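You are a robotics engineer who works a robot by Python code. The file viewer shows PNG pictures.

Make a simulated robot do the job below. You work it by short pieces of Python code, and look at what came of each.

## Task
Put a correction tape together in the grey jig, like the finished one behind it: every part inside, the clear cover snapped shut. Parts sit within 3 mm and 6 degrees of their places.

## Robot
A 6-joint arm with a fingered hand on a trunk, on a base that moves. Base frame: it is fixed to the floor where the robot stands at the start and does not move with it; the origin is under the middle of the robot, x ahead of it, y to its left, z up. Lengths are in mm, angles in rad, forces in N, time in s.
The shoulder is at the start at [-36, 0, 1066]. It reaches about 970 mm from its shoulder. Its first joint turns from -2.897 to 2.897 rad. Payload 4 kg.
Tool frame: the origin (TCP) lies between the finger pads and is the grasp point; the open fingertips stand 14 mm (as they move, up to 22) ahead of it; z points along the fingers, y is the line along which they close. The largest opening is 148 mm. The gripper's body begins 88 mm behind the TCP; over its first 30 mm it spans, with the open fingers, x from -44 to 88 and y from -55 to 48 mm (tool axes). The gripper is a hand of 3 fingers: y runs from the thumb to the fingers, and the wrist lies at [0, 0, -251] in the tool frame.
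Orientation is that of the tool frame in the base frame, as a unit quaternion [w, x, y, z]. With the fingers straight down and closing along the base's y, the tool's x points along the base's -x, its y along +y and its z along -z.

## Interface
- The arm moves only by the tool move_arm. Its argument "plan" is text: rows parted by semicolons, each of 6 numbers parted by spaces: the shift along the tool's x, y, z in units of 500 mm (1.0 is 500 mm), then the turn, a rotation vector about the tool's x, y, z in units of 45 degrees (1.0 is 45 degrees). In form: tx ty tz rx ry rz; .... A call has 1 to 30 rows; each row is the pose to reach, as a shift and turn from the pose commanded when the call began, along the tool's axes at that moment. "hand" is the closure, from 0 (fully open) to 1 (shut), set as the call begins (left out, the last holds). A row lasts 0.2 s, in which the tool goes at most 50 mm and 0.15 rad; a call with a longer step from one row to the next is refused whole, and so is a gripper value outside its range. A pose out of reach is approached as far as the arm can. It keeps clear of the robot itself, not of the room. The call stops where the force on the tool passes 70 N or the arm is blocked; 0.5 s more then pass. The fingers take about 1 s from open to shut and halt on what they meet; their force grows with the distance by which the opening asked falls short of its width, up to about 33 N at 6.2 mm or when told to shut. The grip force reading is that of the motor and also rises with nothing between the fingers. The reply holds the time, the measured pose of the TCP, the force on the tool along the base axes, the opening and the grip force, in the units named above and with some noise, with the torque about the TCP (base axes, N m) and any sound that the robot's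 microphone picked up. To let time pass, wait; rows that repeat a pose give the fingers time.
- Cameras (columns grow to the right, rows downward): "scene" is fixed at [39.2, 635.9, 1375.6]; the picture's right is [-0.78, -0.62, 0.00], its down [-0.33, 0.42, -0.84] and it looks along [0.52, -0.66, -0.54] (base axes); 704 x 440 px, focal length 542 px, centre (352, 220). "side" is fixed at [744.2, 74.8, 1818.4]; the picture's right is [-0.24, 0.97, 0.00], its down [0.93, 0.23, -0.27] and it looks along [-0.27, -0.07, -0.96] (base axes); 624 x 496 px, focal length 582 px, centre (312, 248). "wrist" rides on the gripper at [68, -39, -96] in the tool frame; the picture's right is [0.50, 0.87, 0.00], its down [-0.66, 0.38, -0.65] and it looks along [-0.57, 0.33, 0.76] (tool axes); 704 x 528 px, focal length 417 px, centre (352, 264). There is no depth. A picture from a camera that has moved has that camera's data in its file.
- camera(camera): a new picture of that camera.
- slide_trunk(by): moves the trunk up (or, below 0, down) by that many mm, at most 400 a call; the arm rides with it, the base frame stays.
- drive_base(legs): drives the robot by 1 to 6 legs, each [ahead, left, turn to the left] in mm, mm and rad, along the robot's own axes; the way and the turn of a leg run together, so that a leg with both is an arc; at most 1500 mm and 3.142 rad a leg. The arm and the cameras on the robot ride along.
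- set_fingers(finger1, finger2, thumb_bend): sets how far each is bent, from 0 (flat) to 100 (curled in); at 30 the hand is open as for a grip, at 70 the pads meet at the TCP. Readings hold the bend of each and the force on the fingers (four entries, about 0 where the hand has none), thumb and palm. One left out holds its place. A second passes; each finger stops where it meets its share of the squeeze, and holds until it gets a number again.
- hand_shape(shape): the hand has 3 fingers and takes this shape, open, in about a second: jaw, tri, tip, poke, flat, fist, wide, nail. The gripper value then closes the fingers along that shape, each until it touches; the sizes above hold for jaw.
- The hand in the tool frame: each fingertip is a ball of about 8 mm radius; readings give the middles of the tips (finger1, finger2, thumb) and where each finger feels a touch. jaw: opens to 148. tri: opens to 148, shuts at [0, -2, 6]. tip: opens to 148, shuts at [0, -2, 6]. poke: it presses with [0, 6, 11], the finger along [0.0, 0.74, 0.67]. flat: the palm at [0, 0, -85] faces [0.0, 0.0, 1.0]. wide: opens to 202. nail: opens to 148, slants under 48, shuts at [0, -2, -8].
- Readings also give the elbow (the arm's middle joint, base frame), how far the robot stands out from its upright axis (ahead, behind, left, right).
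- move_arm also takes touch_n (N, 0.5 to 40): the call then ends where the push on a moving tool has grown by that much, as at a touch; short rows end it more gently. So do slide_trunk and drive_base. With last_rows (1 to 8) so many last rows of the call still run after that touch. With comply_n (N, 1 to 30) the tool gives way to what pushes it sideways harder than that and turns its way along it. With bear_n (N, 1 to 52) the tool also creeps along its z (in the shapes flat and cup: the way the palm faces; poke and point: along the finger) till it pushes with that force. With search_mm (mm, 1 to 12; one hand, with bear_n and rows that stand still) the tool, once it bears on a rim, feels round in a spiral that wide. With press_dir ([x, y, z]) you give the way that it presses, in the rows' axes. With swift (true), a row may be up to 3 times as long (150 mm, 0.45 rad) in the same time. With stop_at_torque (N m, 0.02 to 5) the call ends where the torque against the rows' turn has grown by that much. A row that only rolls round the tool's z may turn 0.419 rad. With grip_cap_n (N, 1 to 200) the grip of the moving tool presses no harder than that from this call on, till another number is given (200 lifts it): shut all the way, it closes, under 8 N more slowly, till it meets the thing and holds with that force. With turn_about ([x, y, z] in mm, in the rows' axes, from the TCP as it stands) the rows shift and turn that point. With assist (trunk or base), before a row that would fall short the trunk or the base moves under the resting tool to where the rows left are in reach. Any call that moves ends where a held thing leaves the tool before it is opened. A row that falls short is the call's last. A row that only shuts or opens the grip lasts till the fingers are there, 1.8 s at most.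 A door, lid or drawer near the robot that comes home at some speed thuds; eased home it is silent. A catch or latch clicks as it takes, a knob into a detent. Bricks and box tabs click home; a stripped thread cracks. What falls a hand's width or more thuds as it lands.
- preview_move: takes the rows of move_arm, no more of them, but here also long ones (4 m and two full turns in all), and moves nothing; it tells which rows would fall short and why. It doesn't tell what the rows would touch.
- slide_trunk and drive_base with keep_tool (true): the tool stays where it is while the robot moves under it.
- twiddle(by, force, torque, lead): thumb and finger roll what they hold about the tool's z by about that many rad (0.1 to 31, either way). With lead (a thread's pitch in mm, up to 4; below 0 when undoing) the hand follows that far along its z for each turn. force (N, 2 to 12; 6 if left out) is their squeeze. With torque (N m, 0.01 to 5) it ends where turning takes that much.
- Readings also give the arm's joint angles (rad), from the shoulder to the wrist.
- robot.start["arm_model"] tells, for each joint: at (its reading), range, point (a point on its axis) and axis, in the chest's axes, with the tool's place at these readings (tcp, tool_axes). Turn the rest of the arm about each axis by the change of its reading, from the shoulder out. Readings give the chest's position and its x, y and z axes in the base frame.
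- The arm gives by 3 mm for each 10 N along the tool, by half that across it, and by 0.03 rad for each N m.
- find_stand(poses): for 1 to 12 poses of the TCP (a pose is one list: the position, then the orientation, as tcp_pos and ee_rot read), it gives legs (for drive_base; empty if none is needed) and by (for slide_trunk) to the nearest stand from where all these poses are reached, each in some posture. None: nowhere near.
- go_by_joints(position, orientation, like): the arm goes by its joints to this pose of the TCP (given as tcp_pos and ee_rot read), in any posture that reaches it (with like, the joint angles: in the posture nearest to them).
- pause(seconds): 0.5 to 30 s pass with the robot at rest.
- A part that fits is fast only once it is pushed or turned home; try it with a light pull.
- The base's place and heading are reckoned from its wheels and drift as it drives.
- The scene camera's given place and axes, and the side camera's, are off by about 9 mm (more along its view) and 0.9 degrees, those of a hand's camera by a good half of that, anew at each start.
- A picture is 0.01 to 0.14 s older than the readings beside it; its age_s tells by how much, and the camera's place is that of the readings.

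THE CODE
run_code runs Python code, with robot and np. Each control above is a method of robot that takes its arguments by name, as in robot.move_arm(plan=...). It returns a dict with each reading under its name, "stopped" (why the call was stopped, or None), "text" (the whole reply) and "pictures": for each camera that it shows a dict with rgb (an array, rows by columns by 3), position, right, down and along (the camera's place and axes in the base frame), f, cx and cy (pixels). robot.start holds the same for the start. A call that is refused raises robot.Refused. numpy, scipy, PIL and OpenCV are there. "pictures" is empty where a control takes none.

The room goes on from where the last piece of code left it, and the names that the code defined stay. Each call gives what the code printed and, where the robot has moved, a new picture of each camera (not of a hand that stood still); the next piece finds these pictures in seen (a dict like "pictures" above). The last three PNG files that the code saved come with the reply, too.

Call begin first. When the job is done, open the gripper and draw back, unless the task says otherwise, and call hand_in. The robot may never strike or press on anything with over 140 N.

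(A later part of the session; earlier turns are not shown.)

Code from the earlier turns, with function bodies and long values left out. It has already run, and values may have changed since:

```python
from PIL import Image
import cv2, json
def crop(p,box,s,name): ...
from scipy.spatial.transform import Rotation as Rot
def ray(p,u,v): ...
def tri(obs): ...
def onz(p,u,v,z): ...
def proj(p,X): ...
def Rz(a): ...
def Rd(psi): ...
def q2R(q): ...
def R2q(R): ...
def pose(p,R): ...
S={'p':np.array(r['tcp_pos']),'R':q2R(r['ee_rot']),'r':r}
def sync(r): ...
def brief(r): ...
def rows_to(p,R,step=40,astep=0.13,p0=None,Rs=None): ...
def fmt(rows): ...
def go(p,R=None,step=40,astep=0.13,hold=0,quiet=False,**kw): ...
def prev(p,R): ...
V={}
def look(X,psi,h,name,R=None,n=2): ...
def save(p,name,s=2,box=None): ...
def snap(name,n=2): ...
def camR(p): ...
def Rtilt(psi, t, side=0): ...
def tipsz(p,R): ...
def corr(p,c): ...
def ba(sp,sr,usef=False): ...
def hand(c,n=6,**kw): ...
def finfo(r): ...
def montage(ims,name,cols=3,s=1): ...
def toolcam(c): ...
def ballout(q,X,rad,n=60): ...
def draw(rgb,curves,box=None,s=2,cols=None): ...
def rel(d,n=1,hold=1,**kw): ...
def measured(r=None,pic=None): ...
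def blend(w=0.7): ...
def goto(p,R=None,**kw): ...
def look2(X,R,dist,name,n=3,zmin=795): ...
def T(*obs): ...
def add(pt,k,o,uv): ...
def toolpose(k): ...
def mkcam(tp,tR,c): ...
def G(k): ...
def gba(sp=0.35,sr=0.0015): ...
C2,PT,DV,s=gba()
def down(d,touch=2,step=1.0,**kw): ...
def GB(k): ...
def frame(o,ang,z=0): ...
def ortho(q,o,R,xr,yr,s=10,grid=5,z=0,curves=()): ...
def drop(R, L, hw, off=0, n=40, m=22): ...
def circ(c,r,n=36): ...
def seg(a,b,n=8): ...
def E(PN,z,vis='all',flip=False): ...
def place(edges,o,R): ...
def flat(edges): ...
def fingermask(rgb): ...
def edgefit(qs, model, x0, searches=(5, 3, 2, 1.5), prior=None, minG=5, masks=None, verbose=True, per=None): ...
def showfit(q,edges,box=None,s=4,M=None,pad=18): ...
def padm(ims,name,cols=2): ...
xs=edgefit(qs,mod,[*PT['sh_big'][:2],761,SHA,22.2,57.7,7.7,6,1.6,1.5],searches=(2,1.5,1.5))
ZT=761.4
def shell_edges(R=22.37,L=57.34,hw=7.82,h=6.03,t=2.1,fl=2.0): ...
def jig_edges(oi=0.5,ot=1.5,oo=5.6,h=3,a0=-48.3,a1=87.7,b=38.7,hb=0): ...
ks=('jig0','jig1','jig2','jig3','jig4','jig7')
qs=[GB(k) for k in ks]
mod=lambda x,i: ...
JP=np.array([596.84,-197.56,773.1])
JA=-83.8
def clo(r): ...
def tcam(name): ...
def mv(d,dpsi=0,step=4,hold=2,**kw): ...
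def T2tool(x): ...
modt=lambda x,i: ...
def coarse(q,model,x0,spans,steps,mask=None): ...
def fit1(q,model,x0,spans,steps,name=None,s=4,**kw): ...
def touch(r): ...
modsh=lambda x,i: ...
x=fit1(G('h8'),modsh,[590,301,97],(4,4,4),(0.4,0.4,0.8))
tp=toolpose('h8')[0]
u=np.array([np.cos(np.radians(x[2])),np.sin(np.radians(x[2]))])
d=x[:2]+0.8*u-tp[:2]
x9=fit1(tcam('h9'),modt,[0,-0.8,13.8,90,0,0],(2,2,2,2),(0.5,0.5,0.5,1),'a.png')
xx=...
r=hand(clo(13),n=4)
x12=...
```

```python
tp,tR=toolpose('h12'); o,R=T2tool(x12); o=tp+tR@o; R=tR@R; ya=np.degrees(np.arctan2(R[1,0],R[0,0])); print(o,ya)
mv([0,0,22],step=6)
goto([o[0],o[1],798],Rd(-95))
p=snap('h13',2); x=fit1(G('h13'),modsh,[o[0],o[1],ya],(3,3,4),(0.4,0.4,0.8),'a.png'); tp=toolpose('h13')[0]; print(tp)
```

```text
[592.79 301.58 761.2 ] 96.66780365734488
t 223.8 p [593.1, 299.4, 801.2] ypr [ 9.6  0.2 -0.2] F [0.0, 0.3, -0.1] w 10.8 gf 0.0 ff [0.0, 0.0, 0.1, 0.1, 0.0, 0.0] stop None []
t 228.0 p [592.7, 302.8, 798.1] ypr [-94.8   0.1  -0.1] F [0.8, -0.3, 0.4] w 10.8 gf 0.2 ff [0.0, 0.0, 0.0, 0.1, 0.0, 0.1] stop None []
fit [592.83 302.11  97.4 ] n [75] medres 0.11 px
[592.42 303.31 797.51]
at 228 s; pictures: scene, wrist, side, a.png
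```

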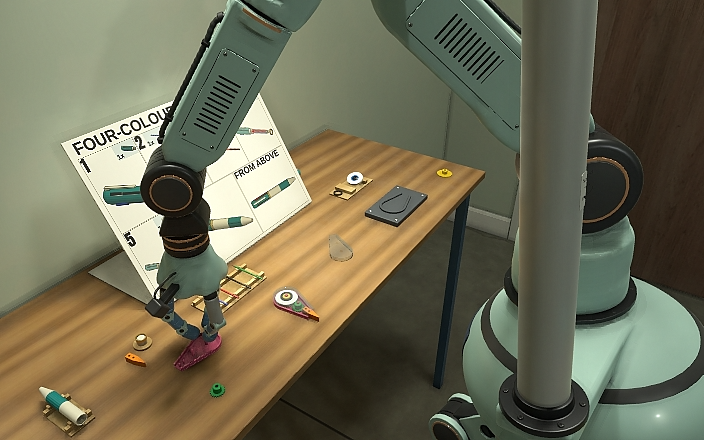

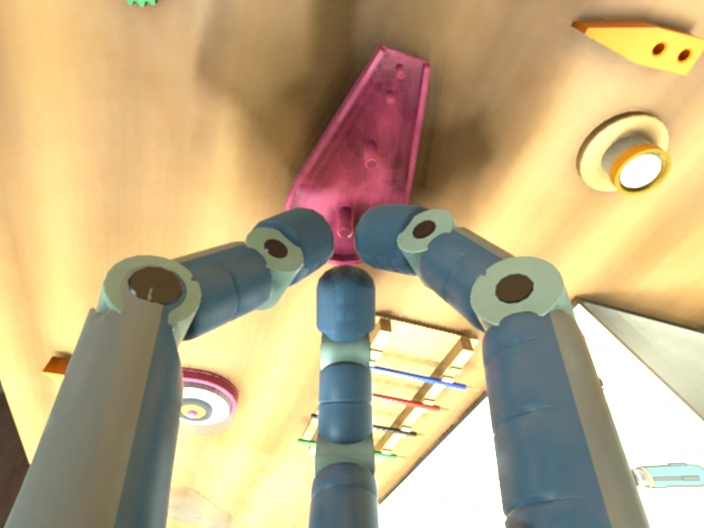

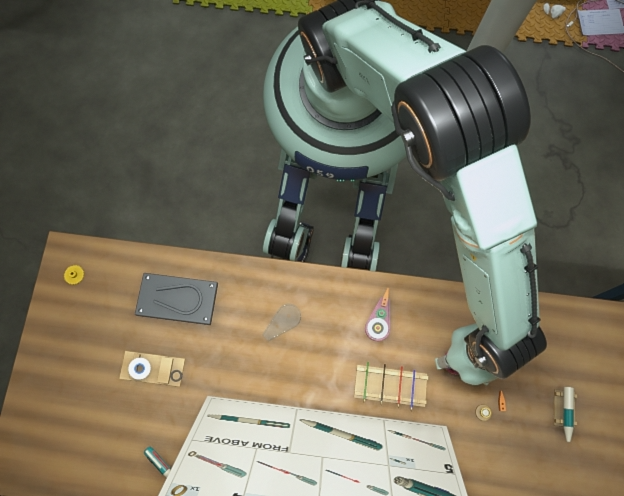

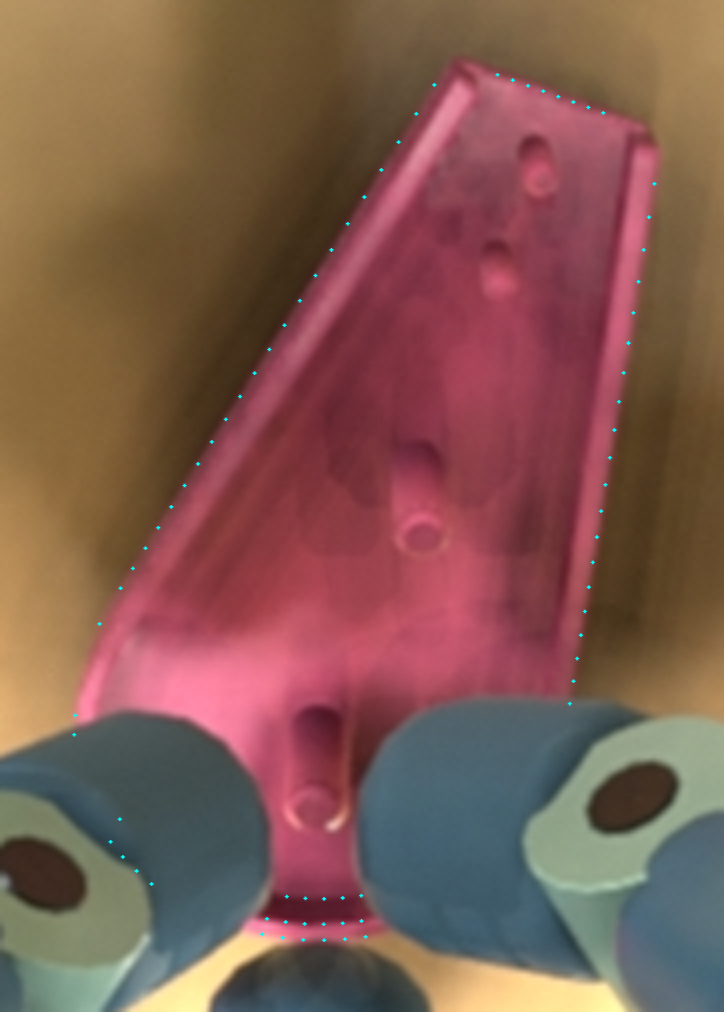

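```python
d=x[:2]-tp[:2]; S['p']=tp.copy()
mv([d[0],d[1],-13],step=4,hold=0)
r=down(6.5,1.5,0.6)
if r['stopped']: mv([0,0,0.8])
r=hand(1.0,n=7,grip_cap_n=8); brief(r); finfo(r)
pr=lambda x:[x[0]/1,x[1]/1,x[4]/2,x[5]/2]
p=snap('h14',2); x14=fit1(tcam('h14'),modt,[0,0,S['p'][2]-ZT,192.4,0,0],(2,2,1,4),(0.5,0.5,0.5,1),prior=pr); a=fit1.im
r=mv([0,0,10],step=2.5); finfo(r)
xx=x14
for i in range(3):
    p=snap('h15',2); xx=edgefit([tcam('h15')],modt,xx,searches=(3,2,1.5),prior=pr)
    r=robot.pause(seconds=2); S['r']=r; finfo(r); touch(r)
padm([a,showfit(tcam('h15'),modt(xx,0),M=edgefit.M[0])],'a.png')
```

```text
t 229.2 p [592.5, 302.7, 785.9] ypr [-94.8   0.1  -0.1] F [0.1, 0.1, -0.7] w 10.8 gf 0.0 ff [0.1, 0.0, 0.1, 0.1, 0.0, 0.0] stop None []
t 231.6 p [593.8, 301.3, 777.5] ypr [-94.8   0.1  -0.1] F [-0.7, -0.3, -0.1] w 10.8 gf 0.0 ff [0.0, 0.0, 0.0, 0.0, 0.1, 0.0] stop None []
t 233.4 p [593.8, 301.3, 777.6] ypr [-94.8   0.1  -0.1] F [0.0, 0.2, 0.1] w 4.0 gf 7.8 ff [6.9, 7.3, 0.1, 0.1, 6.7, 0.1] stop None ['touch: [[0.9, 1.5, 4.8], [-2.0, 1.3, 5.6], [0.0, -3.0, 4.7]]']
tip w 4.0 gf 7.8 bend [70.0, 70.0, 69.0] tips [[7.1, 3.7, 5.4], [-7.1, 4.2, 5.5], [-0.2, -8.2, 5.4]] [6.9, 7.3, 0.1, 0.1, 6.7, 0.1]
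fit [ -0.47   2.01  15.59 189.44  -1.54  -1.17] n [79] medres 0.62 px
t 234.9 p [591.6, 299.8, 788.7] ypr [-94.8   0.1  -0.1] F [0.3, 0.1, -0.9] w 4.1 gf 8.2 ff [6.6, 7.0, 0.1, 0.0, 6.7, 0.1] stop None ['touch: [[2.6, 1.0, 4.4], [-1.9, 1.0, 5.2], [-0.1, -3.8, 4.3]]']
tip w 4.1 gf 8.2 bend [70.0, 70.0, 69.0] tips [[7.2, 3.5, 4.8], [-7.1, 4.2, 5.5], [-0.2, -8.2, 5.4]] [6.6, 7.0, 0.1, 0.0, 6.7, 0.1]
fit [ -0.62   1.92  15.89 188.37  -1.01  -1.43] n [89] medres 0.59 px
tip w 4.1 gf 8.4 bend [70.0, 70.0, 69.0] tips [[7.2, 3.5, 4.8], [-7.1, 4.2, 5.5], [-0.2, -8.2, 5.4]] [6.6, 7.0, 0.0, 0.1, 6.8, 0.0]
['touch: [[3.0, 1.3, 4.6], [-2.4, 1.5, 5.1], [0.1, -2.9, 4.3]]']
fit [ -0.68   1.81  15.74 188.15  -1.34  -1.16] n [92] medres 0.58 px
tip w 3.8 gf 7.7 bend [70.0, 70.0, 69.0] tips [[7.2, 3.5, 4.8], [-7.1, 4.2, 5.5], [-0.2, -8.2, 5.4]] [6.1, 6.2, 0.0, 0.0, 6.8, 0.1]
['touch: [[3.1, 1.1, 5.0], [-2.2, 1.3, 5.3], [-0.1, -2.6, 5.2]]']
fit [ -0.43   1.83  15.72 188.32  -1.46  -0.7 ] n [100] medres 0.59 px
tip w 3.8 gf 8.6 bend [70.0, 70.0, 69.0] tips [[7.2, 3.5, 4.8], [-7.1, 4.2, 5.5], [-0.2, -8.2, 5.4]] [6.1, 6.2, 0.0, 0.1, 6.7, 0.1]
['touch: [[3.1, 1.2, 5.1], [-2.0, 1.0, 4.8], [1.3, -3.3, 4.8]]']
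at 241 s; pictures: scene, wrist, side, a.png
```

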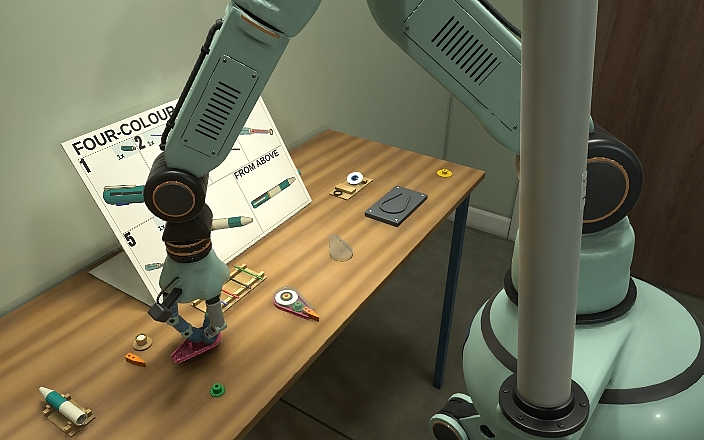

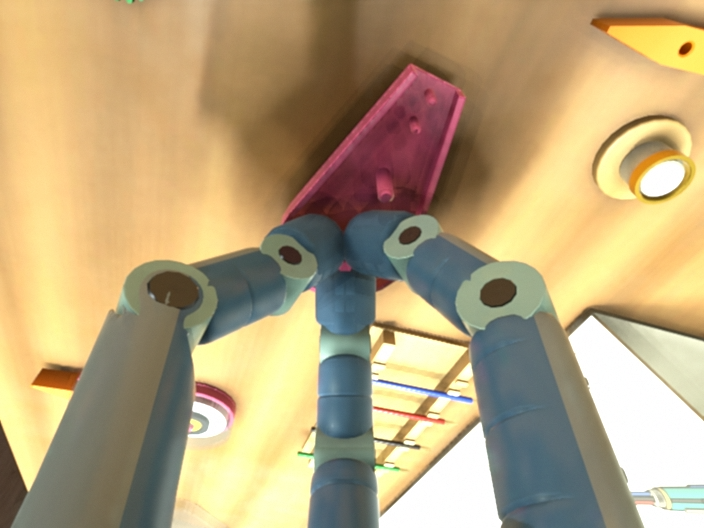

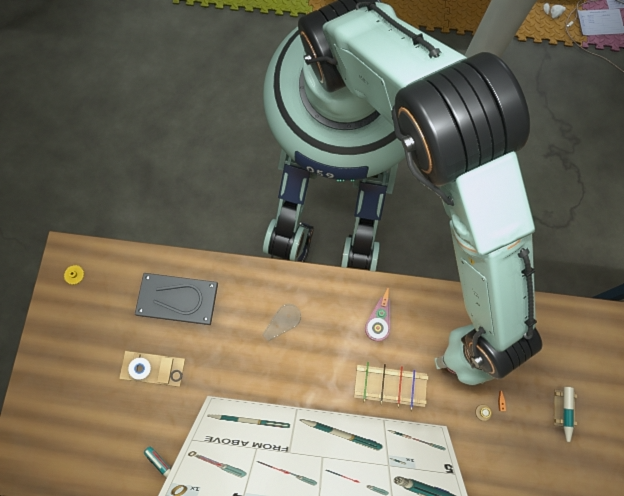

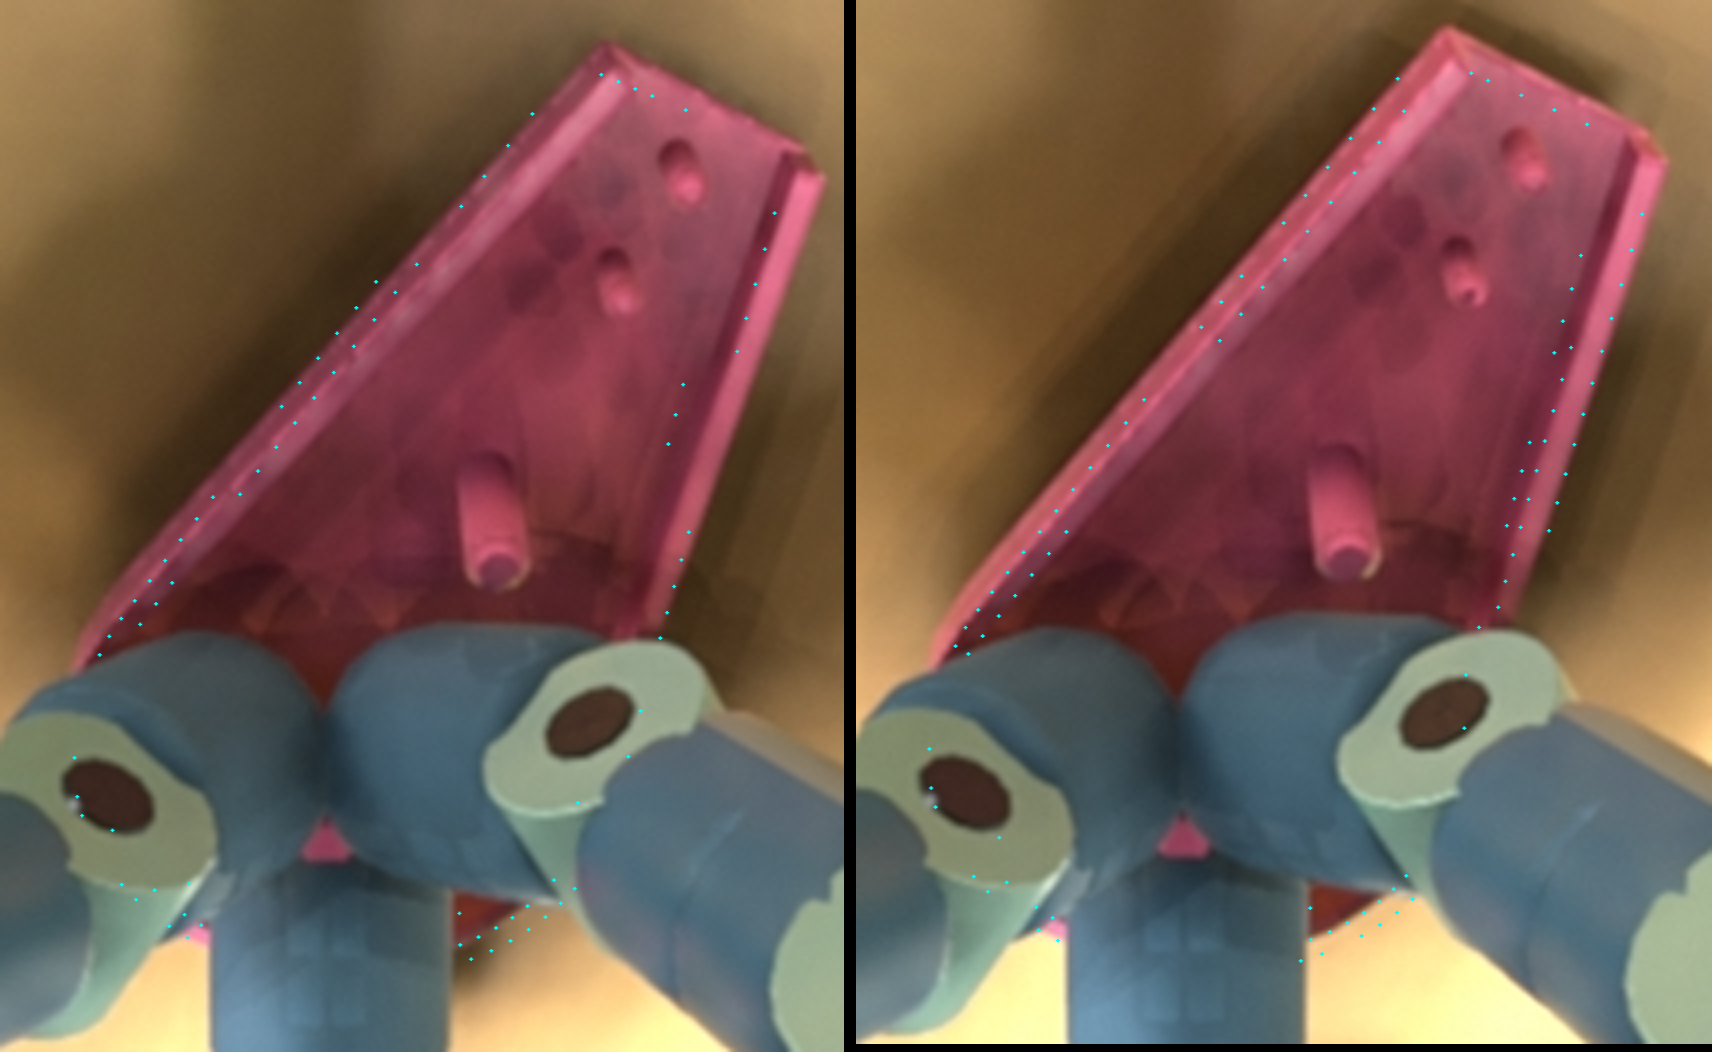

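```python
def handmask(rgb,dil=7):
    f=rgb.astype(int); m=((f[...,1]>=f[...,0]-3)&(f[...,2]>f[...,1]*0.75)).astype(np.uint8)
    m=cv2.morphologyEx(m,cv2.MORPH_OPEN,np.ones((3,3))); m=cv2.morphologyEx(m,cv2.MORPH_CLOSE,np.ones((25,25))); return cv2.dilate(m,np.ones((dil,dil)))
def feat(q,kind):
    f=q['rgb'].astype(float); sm=f.sum(2)+30
    if kind=='pink': g=np.clip((f[...,0]+f[...,2]-2*f[...,1])/sm*400+30,0,255)
    q=dict(q); q['rgb']=np.repeat(g[...,None],3,2).astype(np.uint8); return q
def shell_sil(R=22.37,L=57.34,hw=7.82,h=6.03,fl=2.0):
    return [E(drop(R,L,hw),0,'sil'),E(drop(R,L,hw),h,'back'),E(seg((L,-6),(L,6)),fl,'back'),E(seg((L,-6),(L,6)),0,'sil')]
def shell_all():
    return shell_edges()+[E(circ((0,0),2.3,16),14),E(circ((28,0),1.8,16),14),E(circ((46,0),1,10),8),E(circ((54,0),1,10),8),E(circ((28,0),2,16),2,'front'),E(circ((46,0),1.2,10),2,'front'),E(circ((54,0),1.2,10),2,'front')]
mods=lambda x,i: place(shell_sil(),*T2tool(x)); moda=lambda x,i: place(shell_all(),*T2tool(x))
HM=handmask(V['h15']['rgb'])
def inhand_shell(name,x0):
    q=tcam(name); pr=lambda x:[x[0]/0.7,x[1]/0.7,(x[2]-16)/0.5,x[4]/1.5,x[5]/1.5]
    x=coarse(feat(q,'pink'),mods,x0,(1,1,0,6),(0.5,0.5,1,0.5),mask=HM); x=edgefit([feat(q,'pink')],mods,x,searches=(4,3,2),prior=pr,masks=[HM])
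    x=edgefit([q],moda,x,searches=(2,1.5),prior=pr,masks=[HM]); inhand_shell.im=showfit(q,moda(x,0)); return x
xh=inhand_shell('h15',[0,0,16,187,0,0]); Image.fromarray(inhand_shell.im).save('a.png')
mv([0,0,32],step=8,hold=0)
go([575,120,825],Rd(-160),step=20,astep=0.1); finfo(S['r'])
go([590,-150,825],Rd(-268),step=20,astep=0.1,hold=2); finfo(S['r']); print(S['r']['joint angles']); blend(0.9)
p=snap('h16',2); xh=inhand_shell('h16',xh); Image.fromarray(inhand_shell.im).save('b.png')
```

```text
fit [  1.93   0.01  16.28 187.01  -4.76  -3.64] n [50] medres 0.20 px
fit [  0.65   0.09  16.41 186.13  -2.18  -1.88] n [141] medres 0.30 px
t 242.4 p [594.0, 300.3, 819.1] ypr [-94.8   0.1  -0.1] F [1.1, -0.2, 0.3] w 3.8 gf 8.1 ff [6.3, 6.3, 0.0, 0.1, 6.8, 0.0] stop None ['touch: [[2.1, 0.6, 5.6], [-2.2, 0.9, 4.8], [0.7, -2.8, 5.1]]']
t 245.1 p [573.8, 118.2, 826.2] ypr [-160.2    0.2   -0.1] F [0.2, -0.9, 1.0] w 3.7 gf 7.9 ff [6.1, 6.6, 0.0, 0.0, 6.6, 0.1] stop None ['touch: [[2.6, 1.5, 4.7], [-2.3, 1.4, 5.6], [0.1, -3.0, 4.6]]']
tip w 3.7 gf 7.9 bend [70.0, 70.0, 69.0] tips [[7.2, 3.5, 4.8], [-7.1, 4.2, 5.5], [-0.2, -8.2, 5.4]] [6.1, 6.6, 0.0, 0.0, 6.6, 0.1]
t 249.4 p [589.6, -152.7, 824.7] ypr [92.   0.2  0.1] F [0.0, 0.2, -0.5] w 4.3 gf 8.0 ff [6.3, 6.6, 0.0, 0.0, 6.8, 0.0] stop None ['touch: [[2.6, 2.1, 5.1], [-2.1, 0.9, 4.9], [0.1, -1.9, 4.9]]']
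tip w 4.3 gf 8.0 bend [70.0, 70.0, 69.0] tips [[7.2, 3.5, 4.8], [-7.0, 5.3, 4.7], [0.5, -8.0, 3.8]] [6.3, 6.6, 0.0, 0.0, 6.8, 0.0]
[0.38, 0.38, 0.0, 2.133, 0.129, 0.473, 2.616]
fit [  1.9   -0.58  15.13 186.47  -3.83  -0.22] n [44] medres 0.26 px
fit [  0.95   0.13  16.16 186.42  -2.33   1.12] n [115] medres 0.36 px
at 249 s; pictures: scene, wrist, side, a.png, b.png
```

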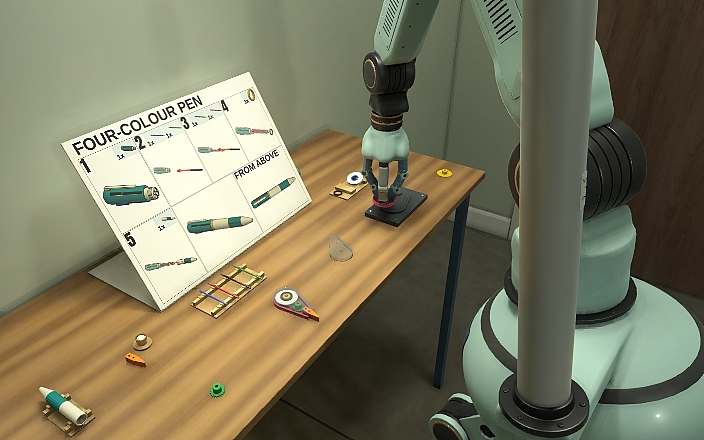

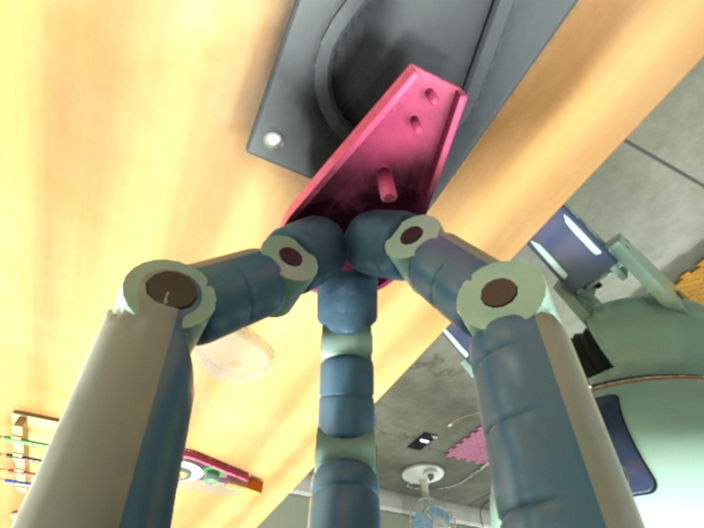

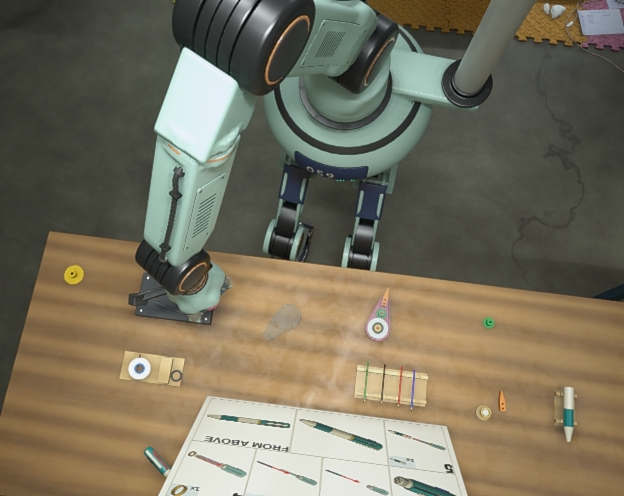

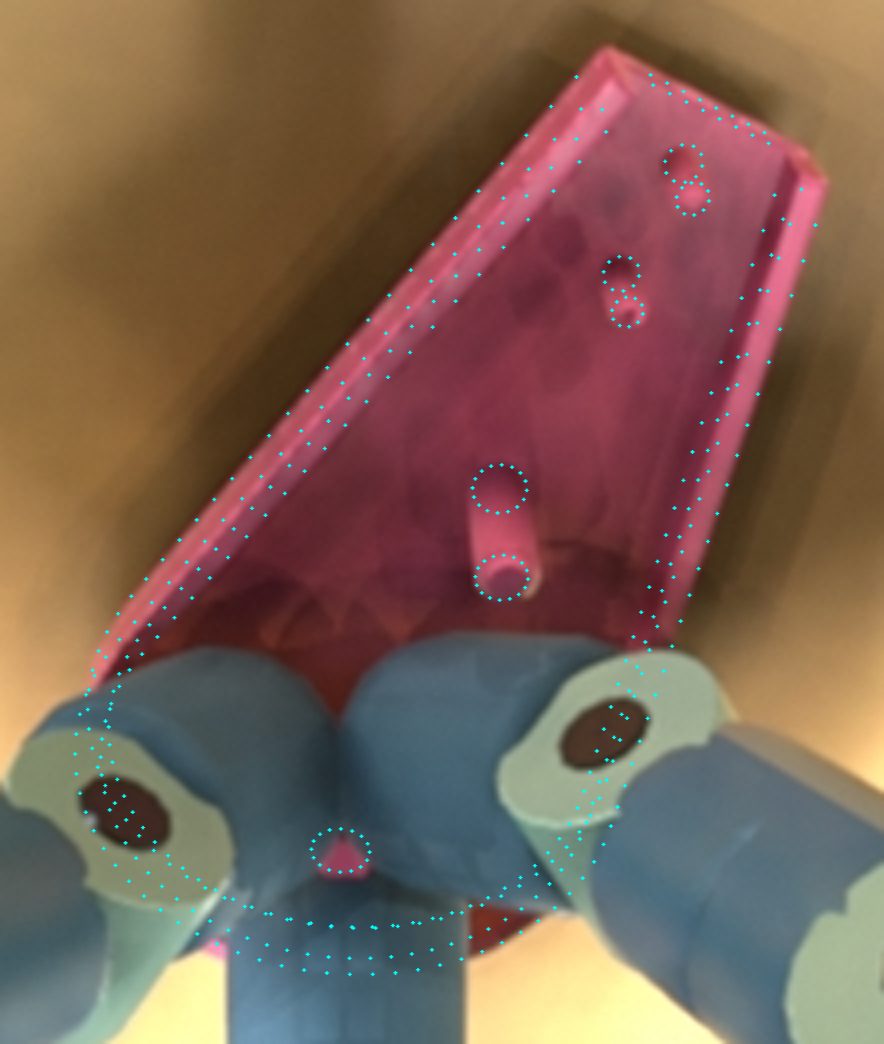

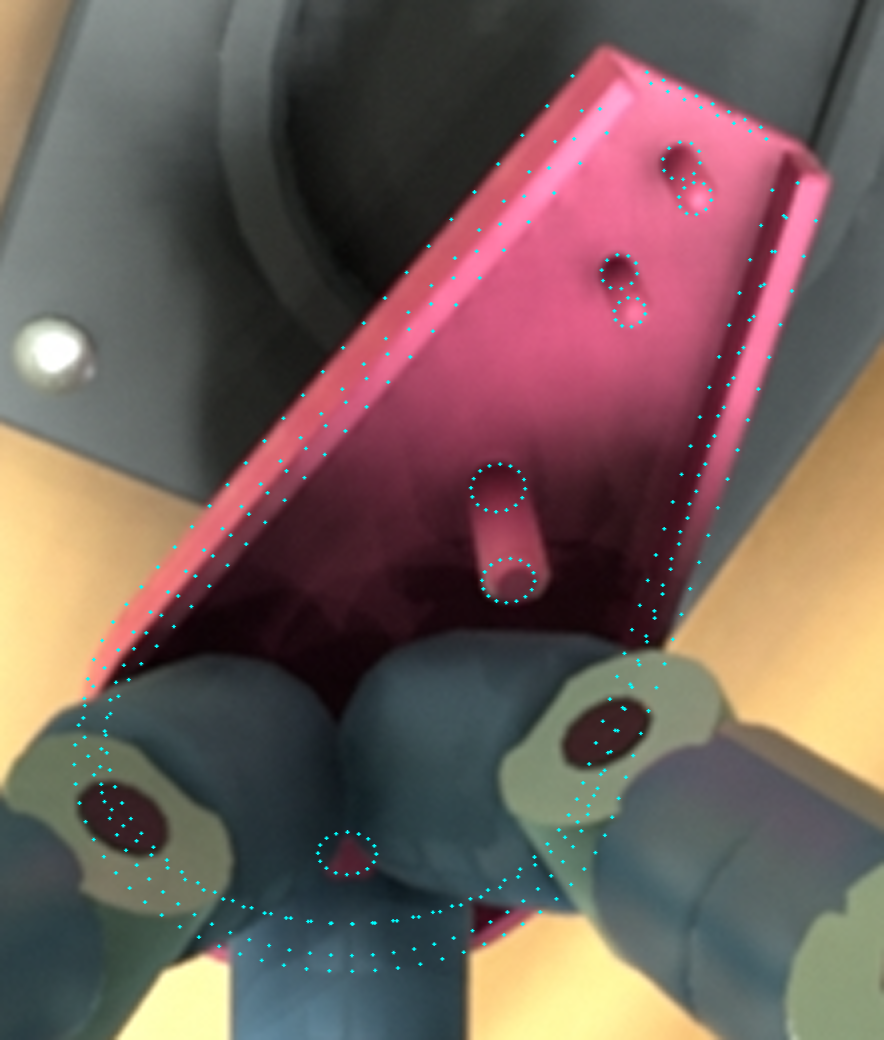

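```python
def jig_edges(oi=0.41,ot=-0.31,oo=5.72,h=3.25,a0=-48.33,a1=88.05,b=38.7,hb=-0.27):
    D=lambda o: drop(22.37,57.34,7.82,o)
    return [E(D(oo),0,'front'),E(D(oo),h,'front'),E(D(ot),h,'front',True),E(D(oi),0,'front',True),
      E(seg((a0,-b),(a1,-b),16),hb,'back'),E(seg((a1,-b),(a1,b),12),hb,'back'),E(seg((a1,b),(a0,b),16),hb,'back'),E(seg((a0,b),(a0,-b),12),hb,'back')]
SCR=(np.array([PT['scr%d'%i] for i in range(4)])-JP)@Rz(JA); print(SCR)
Rp=Rd(JA-xh[3])
goto(JP+[0,0,7]-Rp@xh[:3],Rp,step=10)
p=snap('h17',3); xh=inhand_shell('h17',xh); q=G('h17')
tp,tR=toolpose('h17'); print('shell centre - pocket',tp+tR@xh[:3]-JP)
cur=[proj(q,JP+np.c_[drop(22.37,57.34,7.82,o)[0],np.full(84,z)]@Rz(JA).T) for o,z in ((5.72,3.25),(1.2,3.25))]+[proj(q,JP+(np.c_[circ(s_[:2],3.7)[0],np.zeros(36)])@Rz(JA).T) for s_ in SCR]
Image.fromarray(draw(q['rgb'],cur,(200,0,640,330),3,[(0,255,255)]*6)).save('a.png')
```

```text
[[ 79.16 -30.78  -0.12]
 [-39.82 -30.69   0.12]
 [-39.97  30.84  -0.07]
 [ 79.22  30.79  -0.22]]
t 251.8 p [596.0, -197.1, 794.8] ypr [89.5 -0.1  0.1] F [0.1, -0.1, -0.4] w 3.9 gf 7.8 ff [6.1, 6.5, 0.0, 0.0, 6.2, 0.0] stop None ['touch: [[3.4, 2.1, 5.3], [-2.0, 0.8, 5.3], [-0.4, -1.6, 4.2]]']
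fit [  1.89  -0.71  14.48 185.83  -3.02  -0.91] n [51] medres 0.19 px
fit [  0.75   0.15  16.14 185.47  -1.33  -1.16] n [127] medres 0.44 px
shell centre - pocket [-1.22 -0.51  5.99]
at 252 s; pictures: scene, wrist, side, a.png
```

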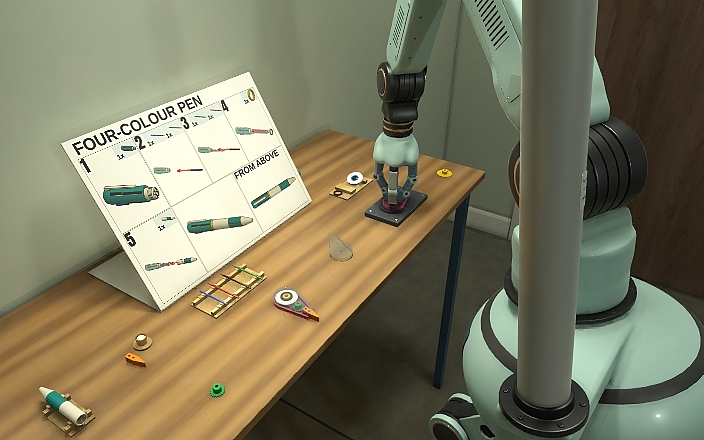

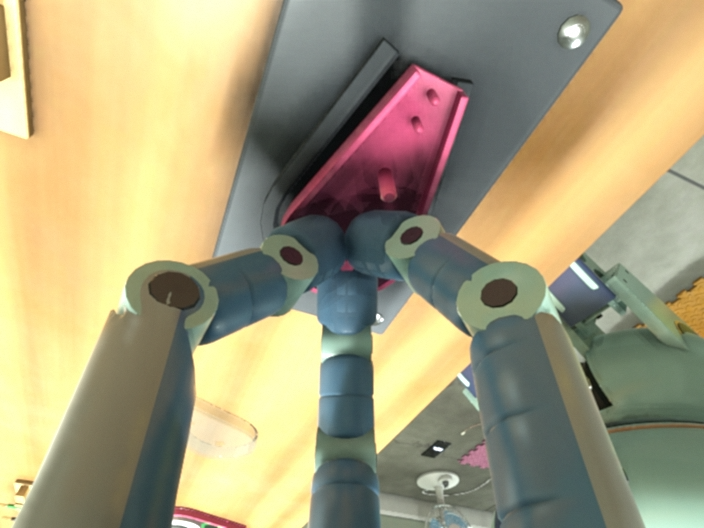

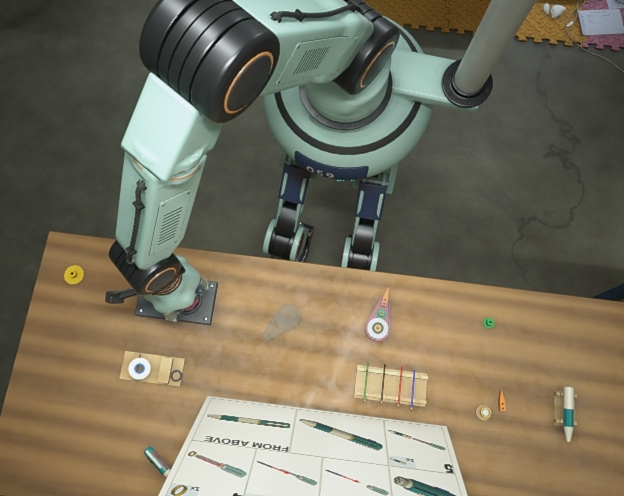

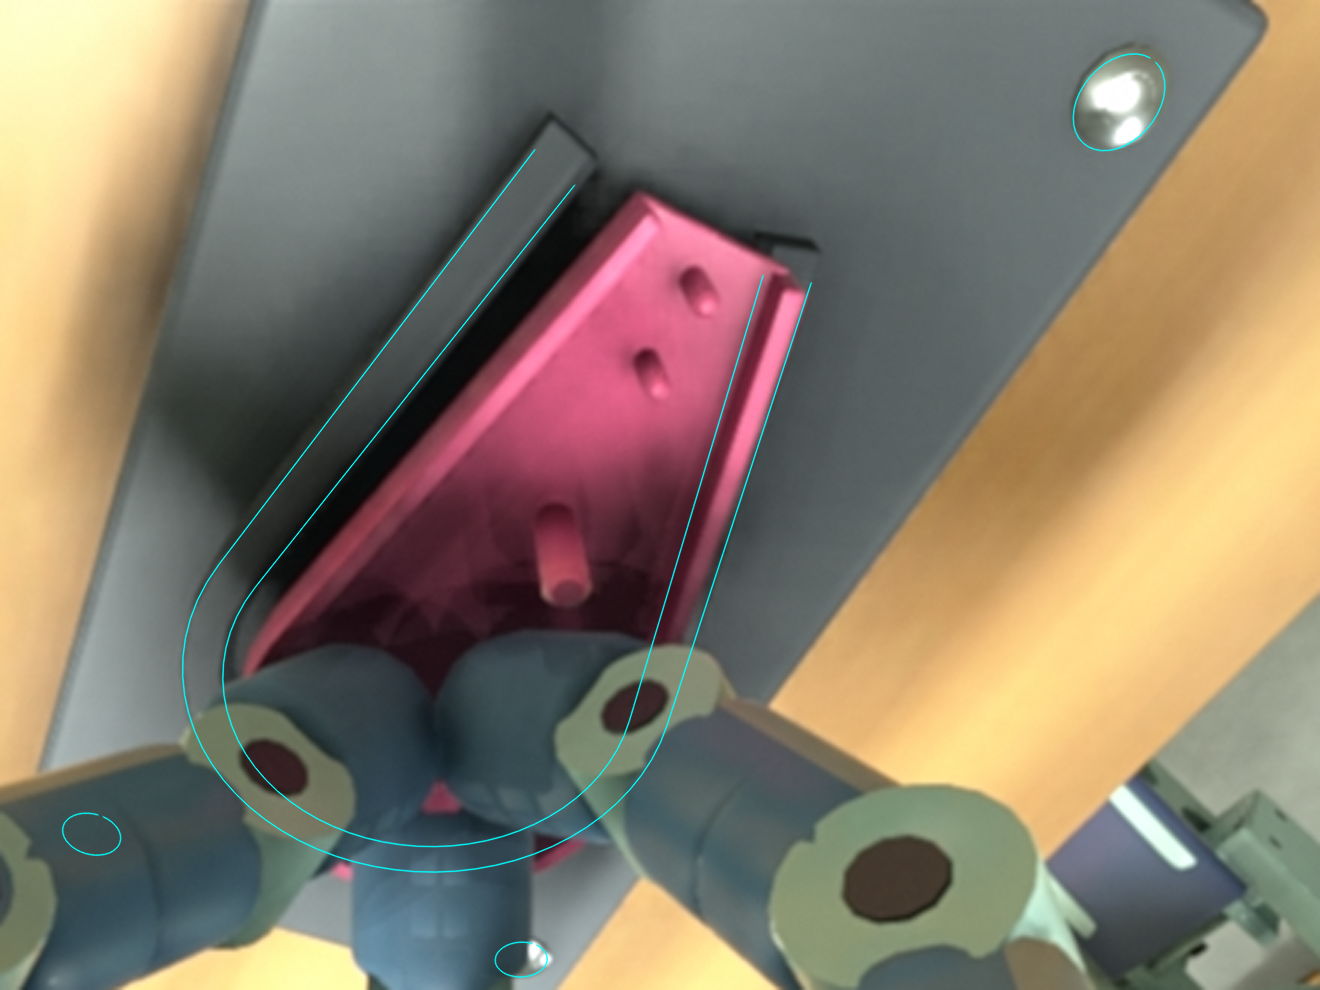

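```python
S['p']=tp.copy(); S['R']=tR.copy()
mv([1.1,0.4,-1.5],dpsi=1.1)
p=snap('h18',2); xh=inhand_shell('h18',xh); tp,tR=toolpose('h18'); print(tp+tR@xh[:3]-JP)
r=down(7,2,0.5)
p=snap('h19',2); xh=inhand_shell('h19',xh); tp,tR=toolpose('h19'); print(tp+tR@xh[:3]-JP); q=G('h19')
def jigcur(q): return [proj(q,JP+np.c_[drop(22.37,57.34,7.82,o)[0],np.full(84,z)]@Rz(JA).T) for o,z in ((5.72,3.25),(1.2,3.25))]+[proj(q,JP+(np.c_[circ(s_[:2],3.7)[0],np.zeros(36)])@Rz(JA).T) for s_ in SCR]
Image.fromarray(draw(q['rgb'],[],(200,0,640,330),3)).save('a.png')
```

```text
t 252.5 p [598.0, -196.5, 793.4] ypr [90.4 -0.2 -0.1] F [-1.5, 0.0, 0.3] w 3.9 gf 7.5 ff [6.1, 6.5, 0.0, 0.0, 6.3, 0.0] stop None ['touch: [[2.8, 1.7, 4.4], [-1.9, 0.7, 5.5], [-0.1, -2.5, 4.3]]']
fit [  1.89  -0.56  14.75 185.94  -3.43  -1.85] n [51] medres 0.20 px
fit [  0.71   0.22  16.23 185.59  -1.55  -1.26] n [129] medres 0.38 px
[0.68 0.62 3.5 ]
t 254.9 p [596.7, -196.8, 790.6] ypr [90.4 -0.2  0.1] F [0.6, -0.3, 0.9] w 3.9 gf 7.8 ff [6.8, 6.3, 0.0, 0.0, 6.8, 0.0] stop stopped in row 9: the force on the tool changed by as much as was asked; the commanded pose now lies on the row's line, as far along as the tool got ['touch: [[2.8, 1.8, 6.2], [-1.6, 1.5, 5.3], [0.7, -3.3, 5.5]]', "stopped in row 9: the force on the tool changed by as much as was asked; the commanded pose now lies on the row's line, as far along as the tool got"]
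fit [  2.1   -0.03  17.62 186.94  -6.33  -5.08] n [49] medres 0.22 px
fit [  0.85  -1.29  15.8  185.05  -2.16  -1.85] n [110] medres 0.54 px
[1.24 0.51 2.42]
at 255 s; pictures: scene, wrist, side, a.png
```

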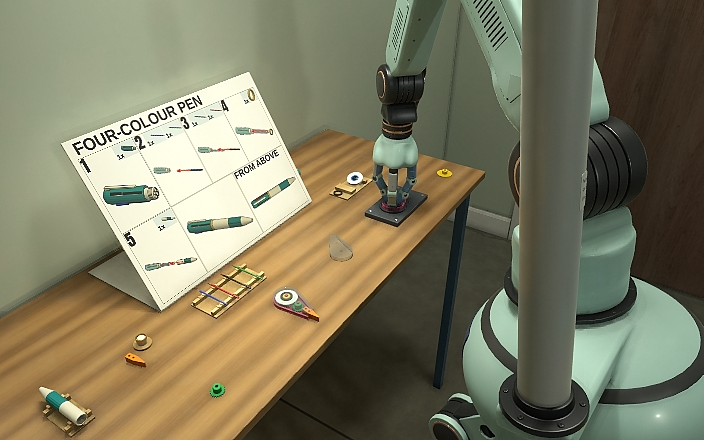

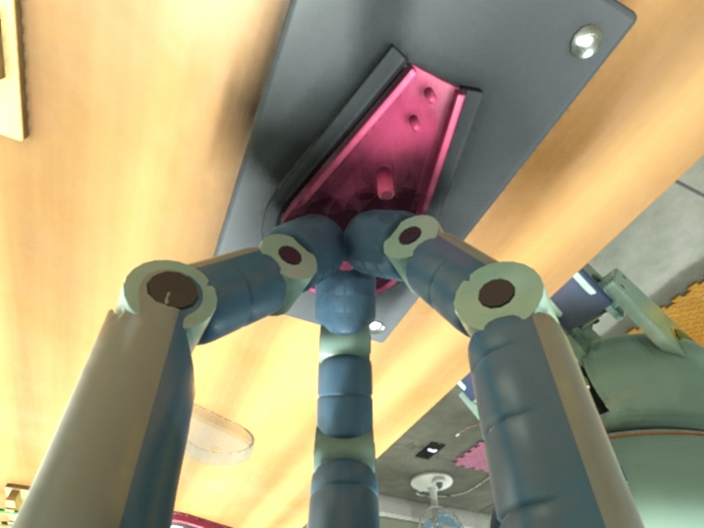

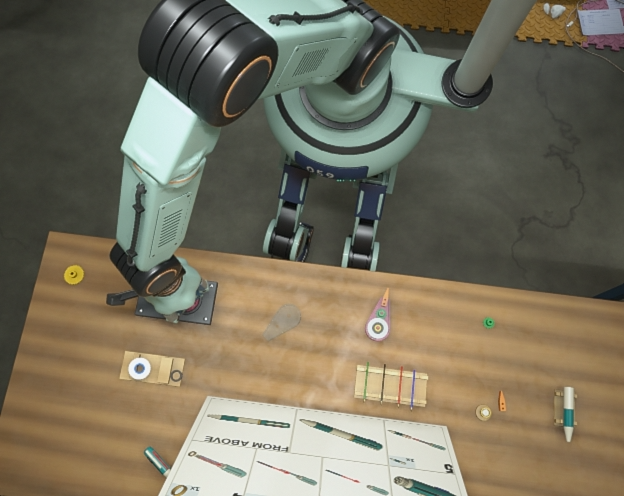

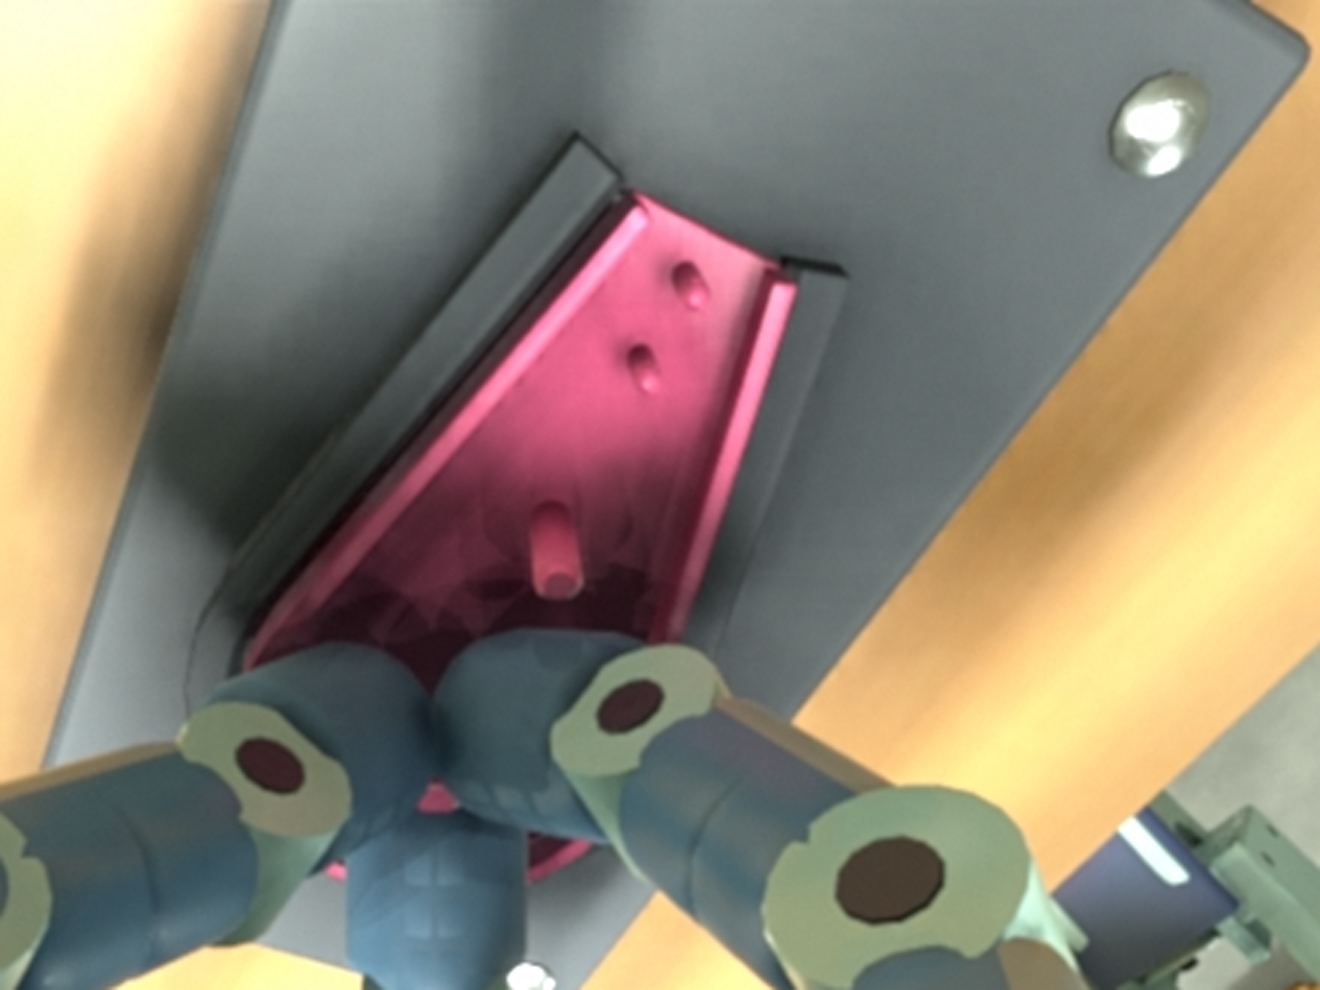

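```python
r=down(3,4,0.4); r=robot.pause(seconds=0.5); print(r['tcp_pos'],r['mean force'])
r=hand(clo(12.5),n=4); brief(r)
mv([0,0,35],step=5)
hand(0.0,n=5)
SC=JP+Rz(JA)@[15,0,5]
p=look2(SC,Rd(-210),50,'j0',zmin=800)
p=look2(SC,Rd(-120),50,'j1',zmin=800)
p=look2(SC,Rd(-30),50,'j2',zmin=800)
def shell_edges2():
    R,L,hw,h,t,fl=22.37,57.34,7.82,6.03,2.1,2.0
    return [E(drop(R,L,hw),h,'both'),E(drop(R,L,hw,-t),h,'front',True),E(drop(R,L,hw,-t),fl,'front',True),E(seg((L,-6),(L,6)),fl,'back')]
def P6(x): return np.array(x[:3]),Rot.from_euler('ZYX',x[3:6],degrees=True).as_matrix()
ks=('j0','j1','j2'); qs=[G(k) for k in ks]
mod=lambda x,i: place(shell_edges2(),*P6(x))
xs=edgefit(qs,mod,[*JP,JA,0,0],searches=(3,2,1.5)); print(xs[:3]-JP)
padm([showfit(q,mod(xs,i),M=edgefit.M[i],pad=25) for i,q in enumerate(qs)],'a.png')
```

```text
t 255.9 p [596.9, -196.7, 790.6] ypr [90.4 -0.2 -0.1] F [-0.7, -1.7, 0.9] w 3.6 gf 8.0 ff [7.2, 6.4, 0.1, 0.0, 6.9, 0.1] stop stopped in row 3: the force on the tool changed by as much as was asked; the commanded pose now lies on the row's line, as far along as the tool got ['touch: [[2.8, 2.1, 6.1], [-2.2, 1.3, 5.3], [0.6, -3.9, 4.8]]', "stopped in row 3: the force on the tool changed by as much as was asked; the commanded pose now lies on the row's line, as far along as the tool got"]
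[596.9, -196.7, 790.6] [0.14, -1.37, 0.93]
t 257.8 p [597.0, -196.4, 790.6] ypr [90.4 -0.2 -0.1] F [0.1, -0.8, 0.4] w 7.9 gf 0.1 ff [0.3, 0.3, 0.0, 0.0, 0.0, 0.0] stop None ['touch: [-, [-10.0, -0.2, 14.7], -]']
t 259.7 p [596.3, -196.3, 825.8] ypr [90.4 -0.2 -0.1] F [0.0, -0.4, 0.3] w 8.5 gf 0.1 ff [0.0, 0.0, 0.1, 0.0, 0.0, 0.1] stop None []
Traceback (most recent call last):
  File "code43", line 7, in <module>
    p=look2(SC,Rd(-210),50,'j0',zmin=800)
  File "code18", line 22, in look2
    z=tipsz(p,R); assert min(z)>zmin,z
                         ^^^^^^^^^^^
AssertionError: [np.float64(798.5), np.float64(799.3), np.float64(799.5)]
at 262 s; pictures: scene, wrist, side
```

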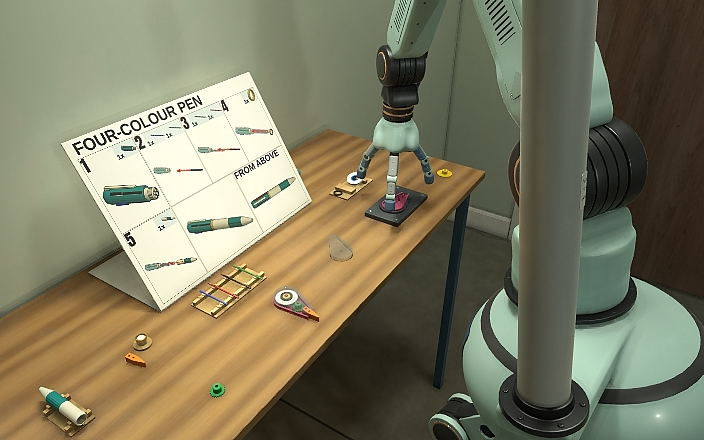

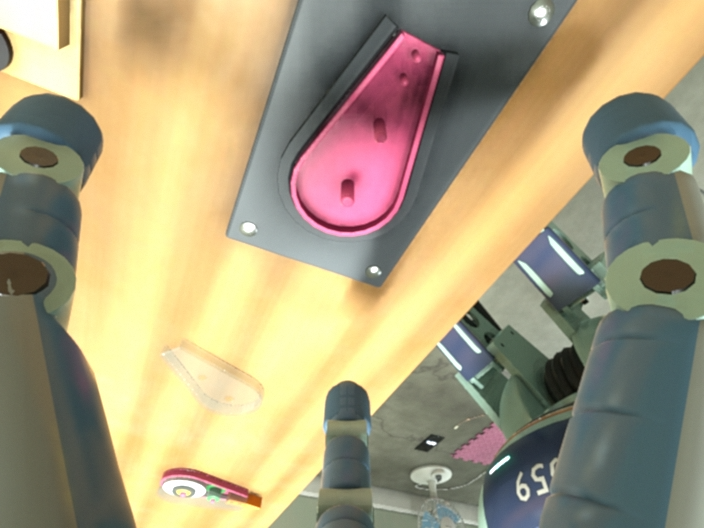

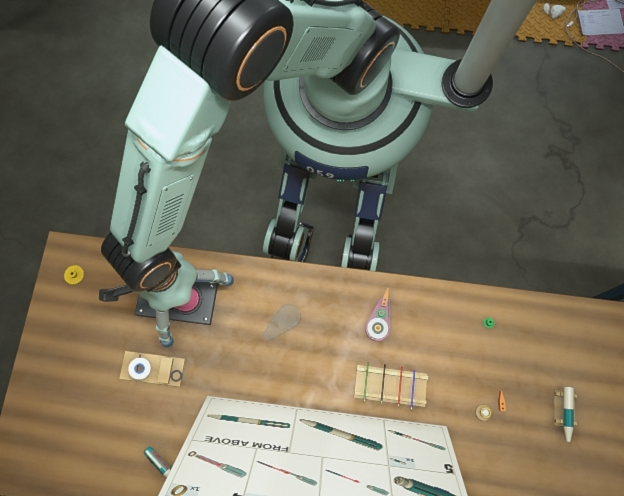

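```python
snap('j3',3)
p=look2(SC,Rd(-210),58,'j0',zmin=800)
p=look2(SC,Rd(-120),58,'j1',zmin=800)
p=look2(SC,Rd(-30),58,'j2',zmin=800)
def shell_edges2():
    R,L,hw,h,t,fl=22.37,57.34,7.82,6.03,2.1,2.0
    return [E(drop(R,L,hw),h,'both'),E(drop(R,L,hw,-t),h,'front',True),E(drop(R,L,hw,-t),fl,'front',True),E(seg((L,-6),(L,6)),fl,'back')]
def P6(x): return np.array(x[:3]),Rot.from_euler('ZYX',x[3:6],degrees=True).as_matrix()
ks=('j0','j1','j2','j3'); qs=[G(k) for k in ks]
mod=lambda x,i: place(shell_edges2(),*P6(x))
xs=edgefit(qs,mod,[*JP,JA,0,0],searches=(3,2,1.5)); print(xs[:3]-JP)
padm([showfit(q,mod(xs,i),M=edgefit.M[i],pad=25) for i,q in enumerate(qs)],'a.png')
```

```text
t 264.7 p [629.5, -212.1, 819.0] ypr [150.1   0.3  -0.3] F [0.8, -0.1, 0.3] w 148.0 gf 0.1 ff [0.1, 0.1, 0.0, 0.0, 0.0, 0.0] stop None []
t 268.5 p [595.5, -179.8, 818.1] ypr [-120.2    0.1    0.1] F [0.3, -0.8, 0.2] w 148.0 gf 0.1 ff [0.0, 0.0, 0.0, 0.0, 0.1, 0.1] stop None []
t 272.3 p [567.9, -214.1, 819.5] ypr [-30.1  -0.1   0.1] F [0.3, 0.4, 0.5] w 148.0 gf 0.0 ff [0.1, 0.0, 0.0, 0.0, 0.0, 0.1] stop None []
fit [ 596.6  -197.3   773.75  -84.13    0.08   -0.12] n [172, 137, 169, 149] medres 0.49 px
[-0.24  0.26  0.65]
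at 272 s; pictures: scene, wrist, side
```

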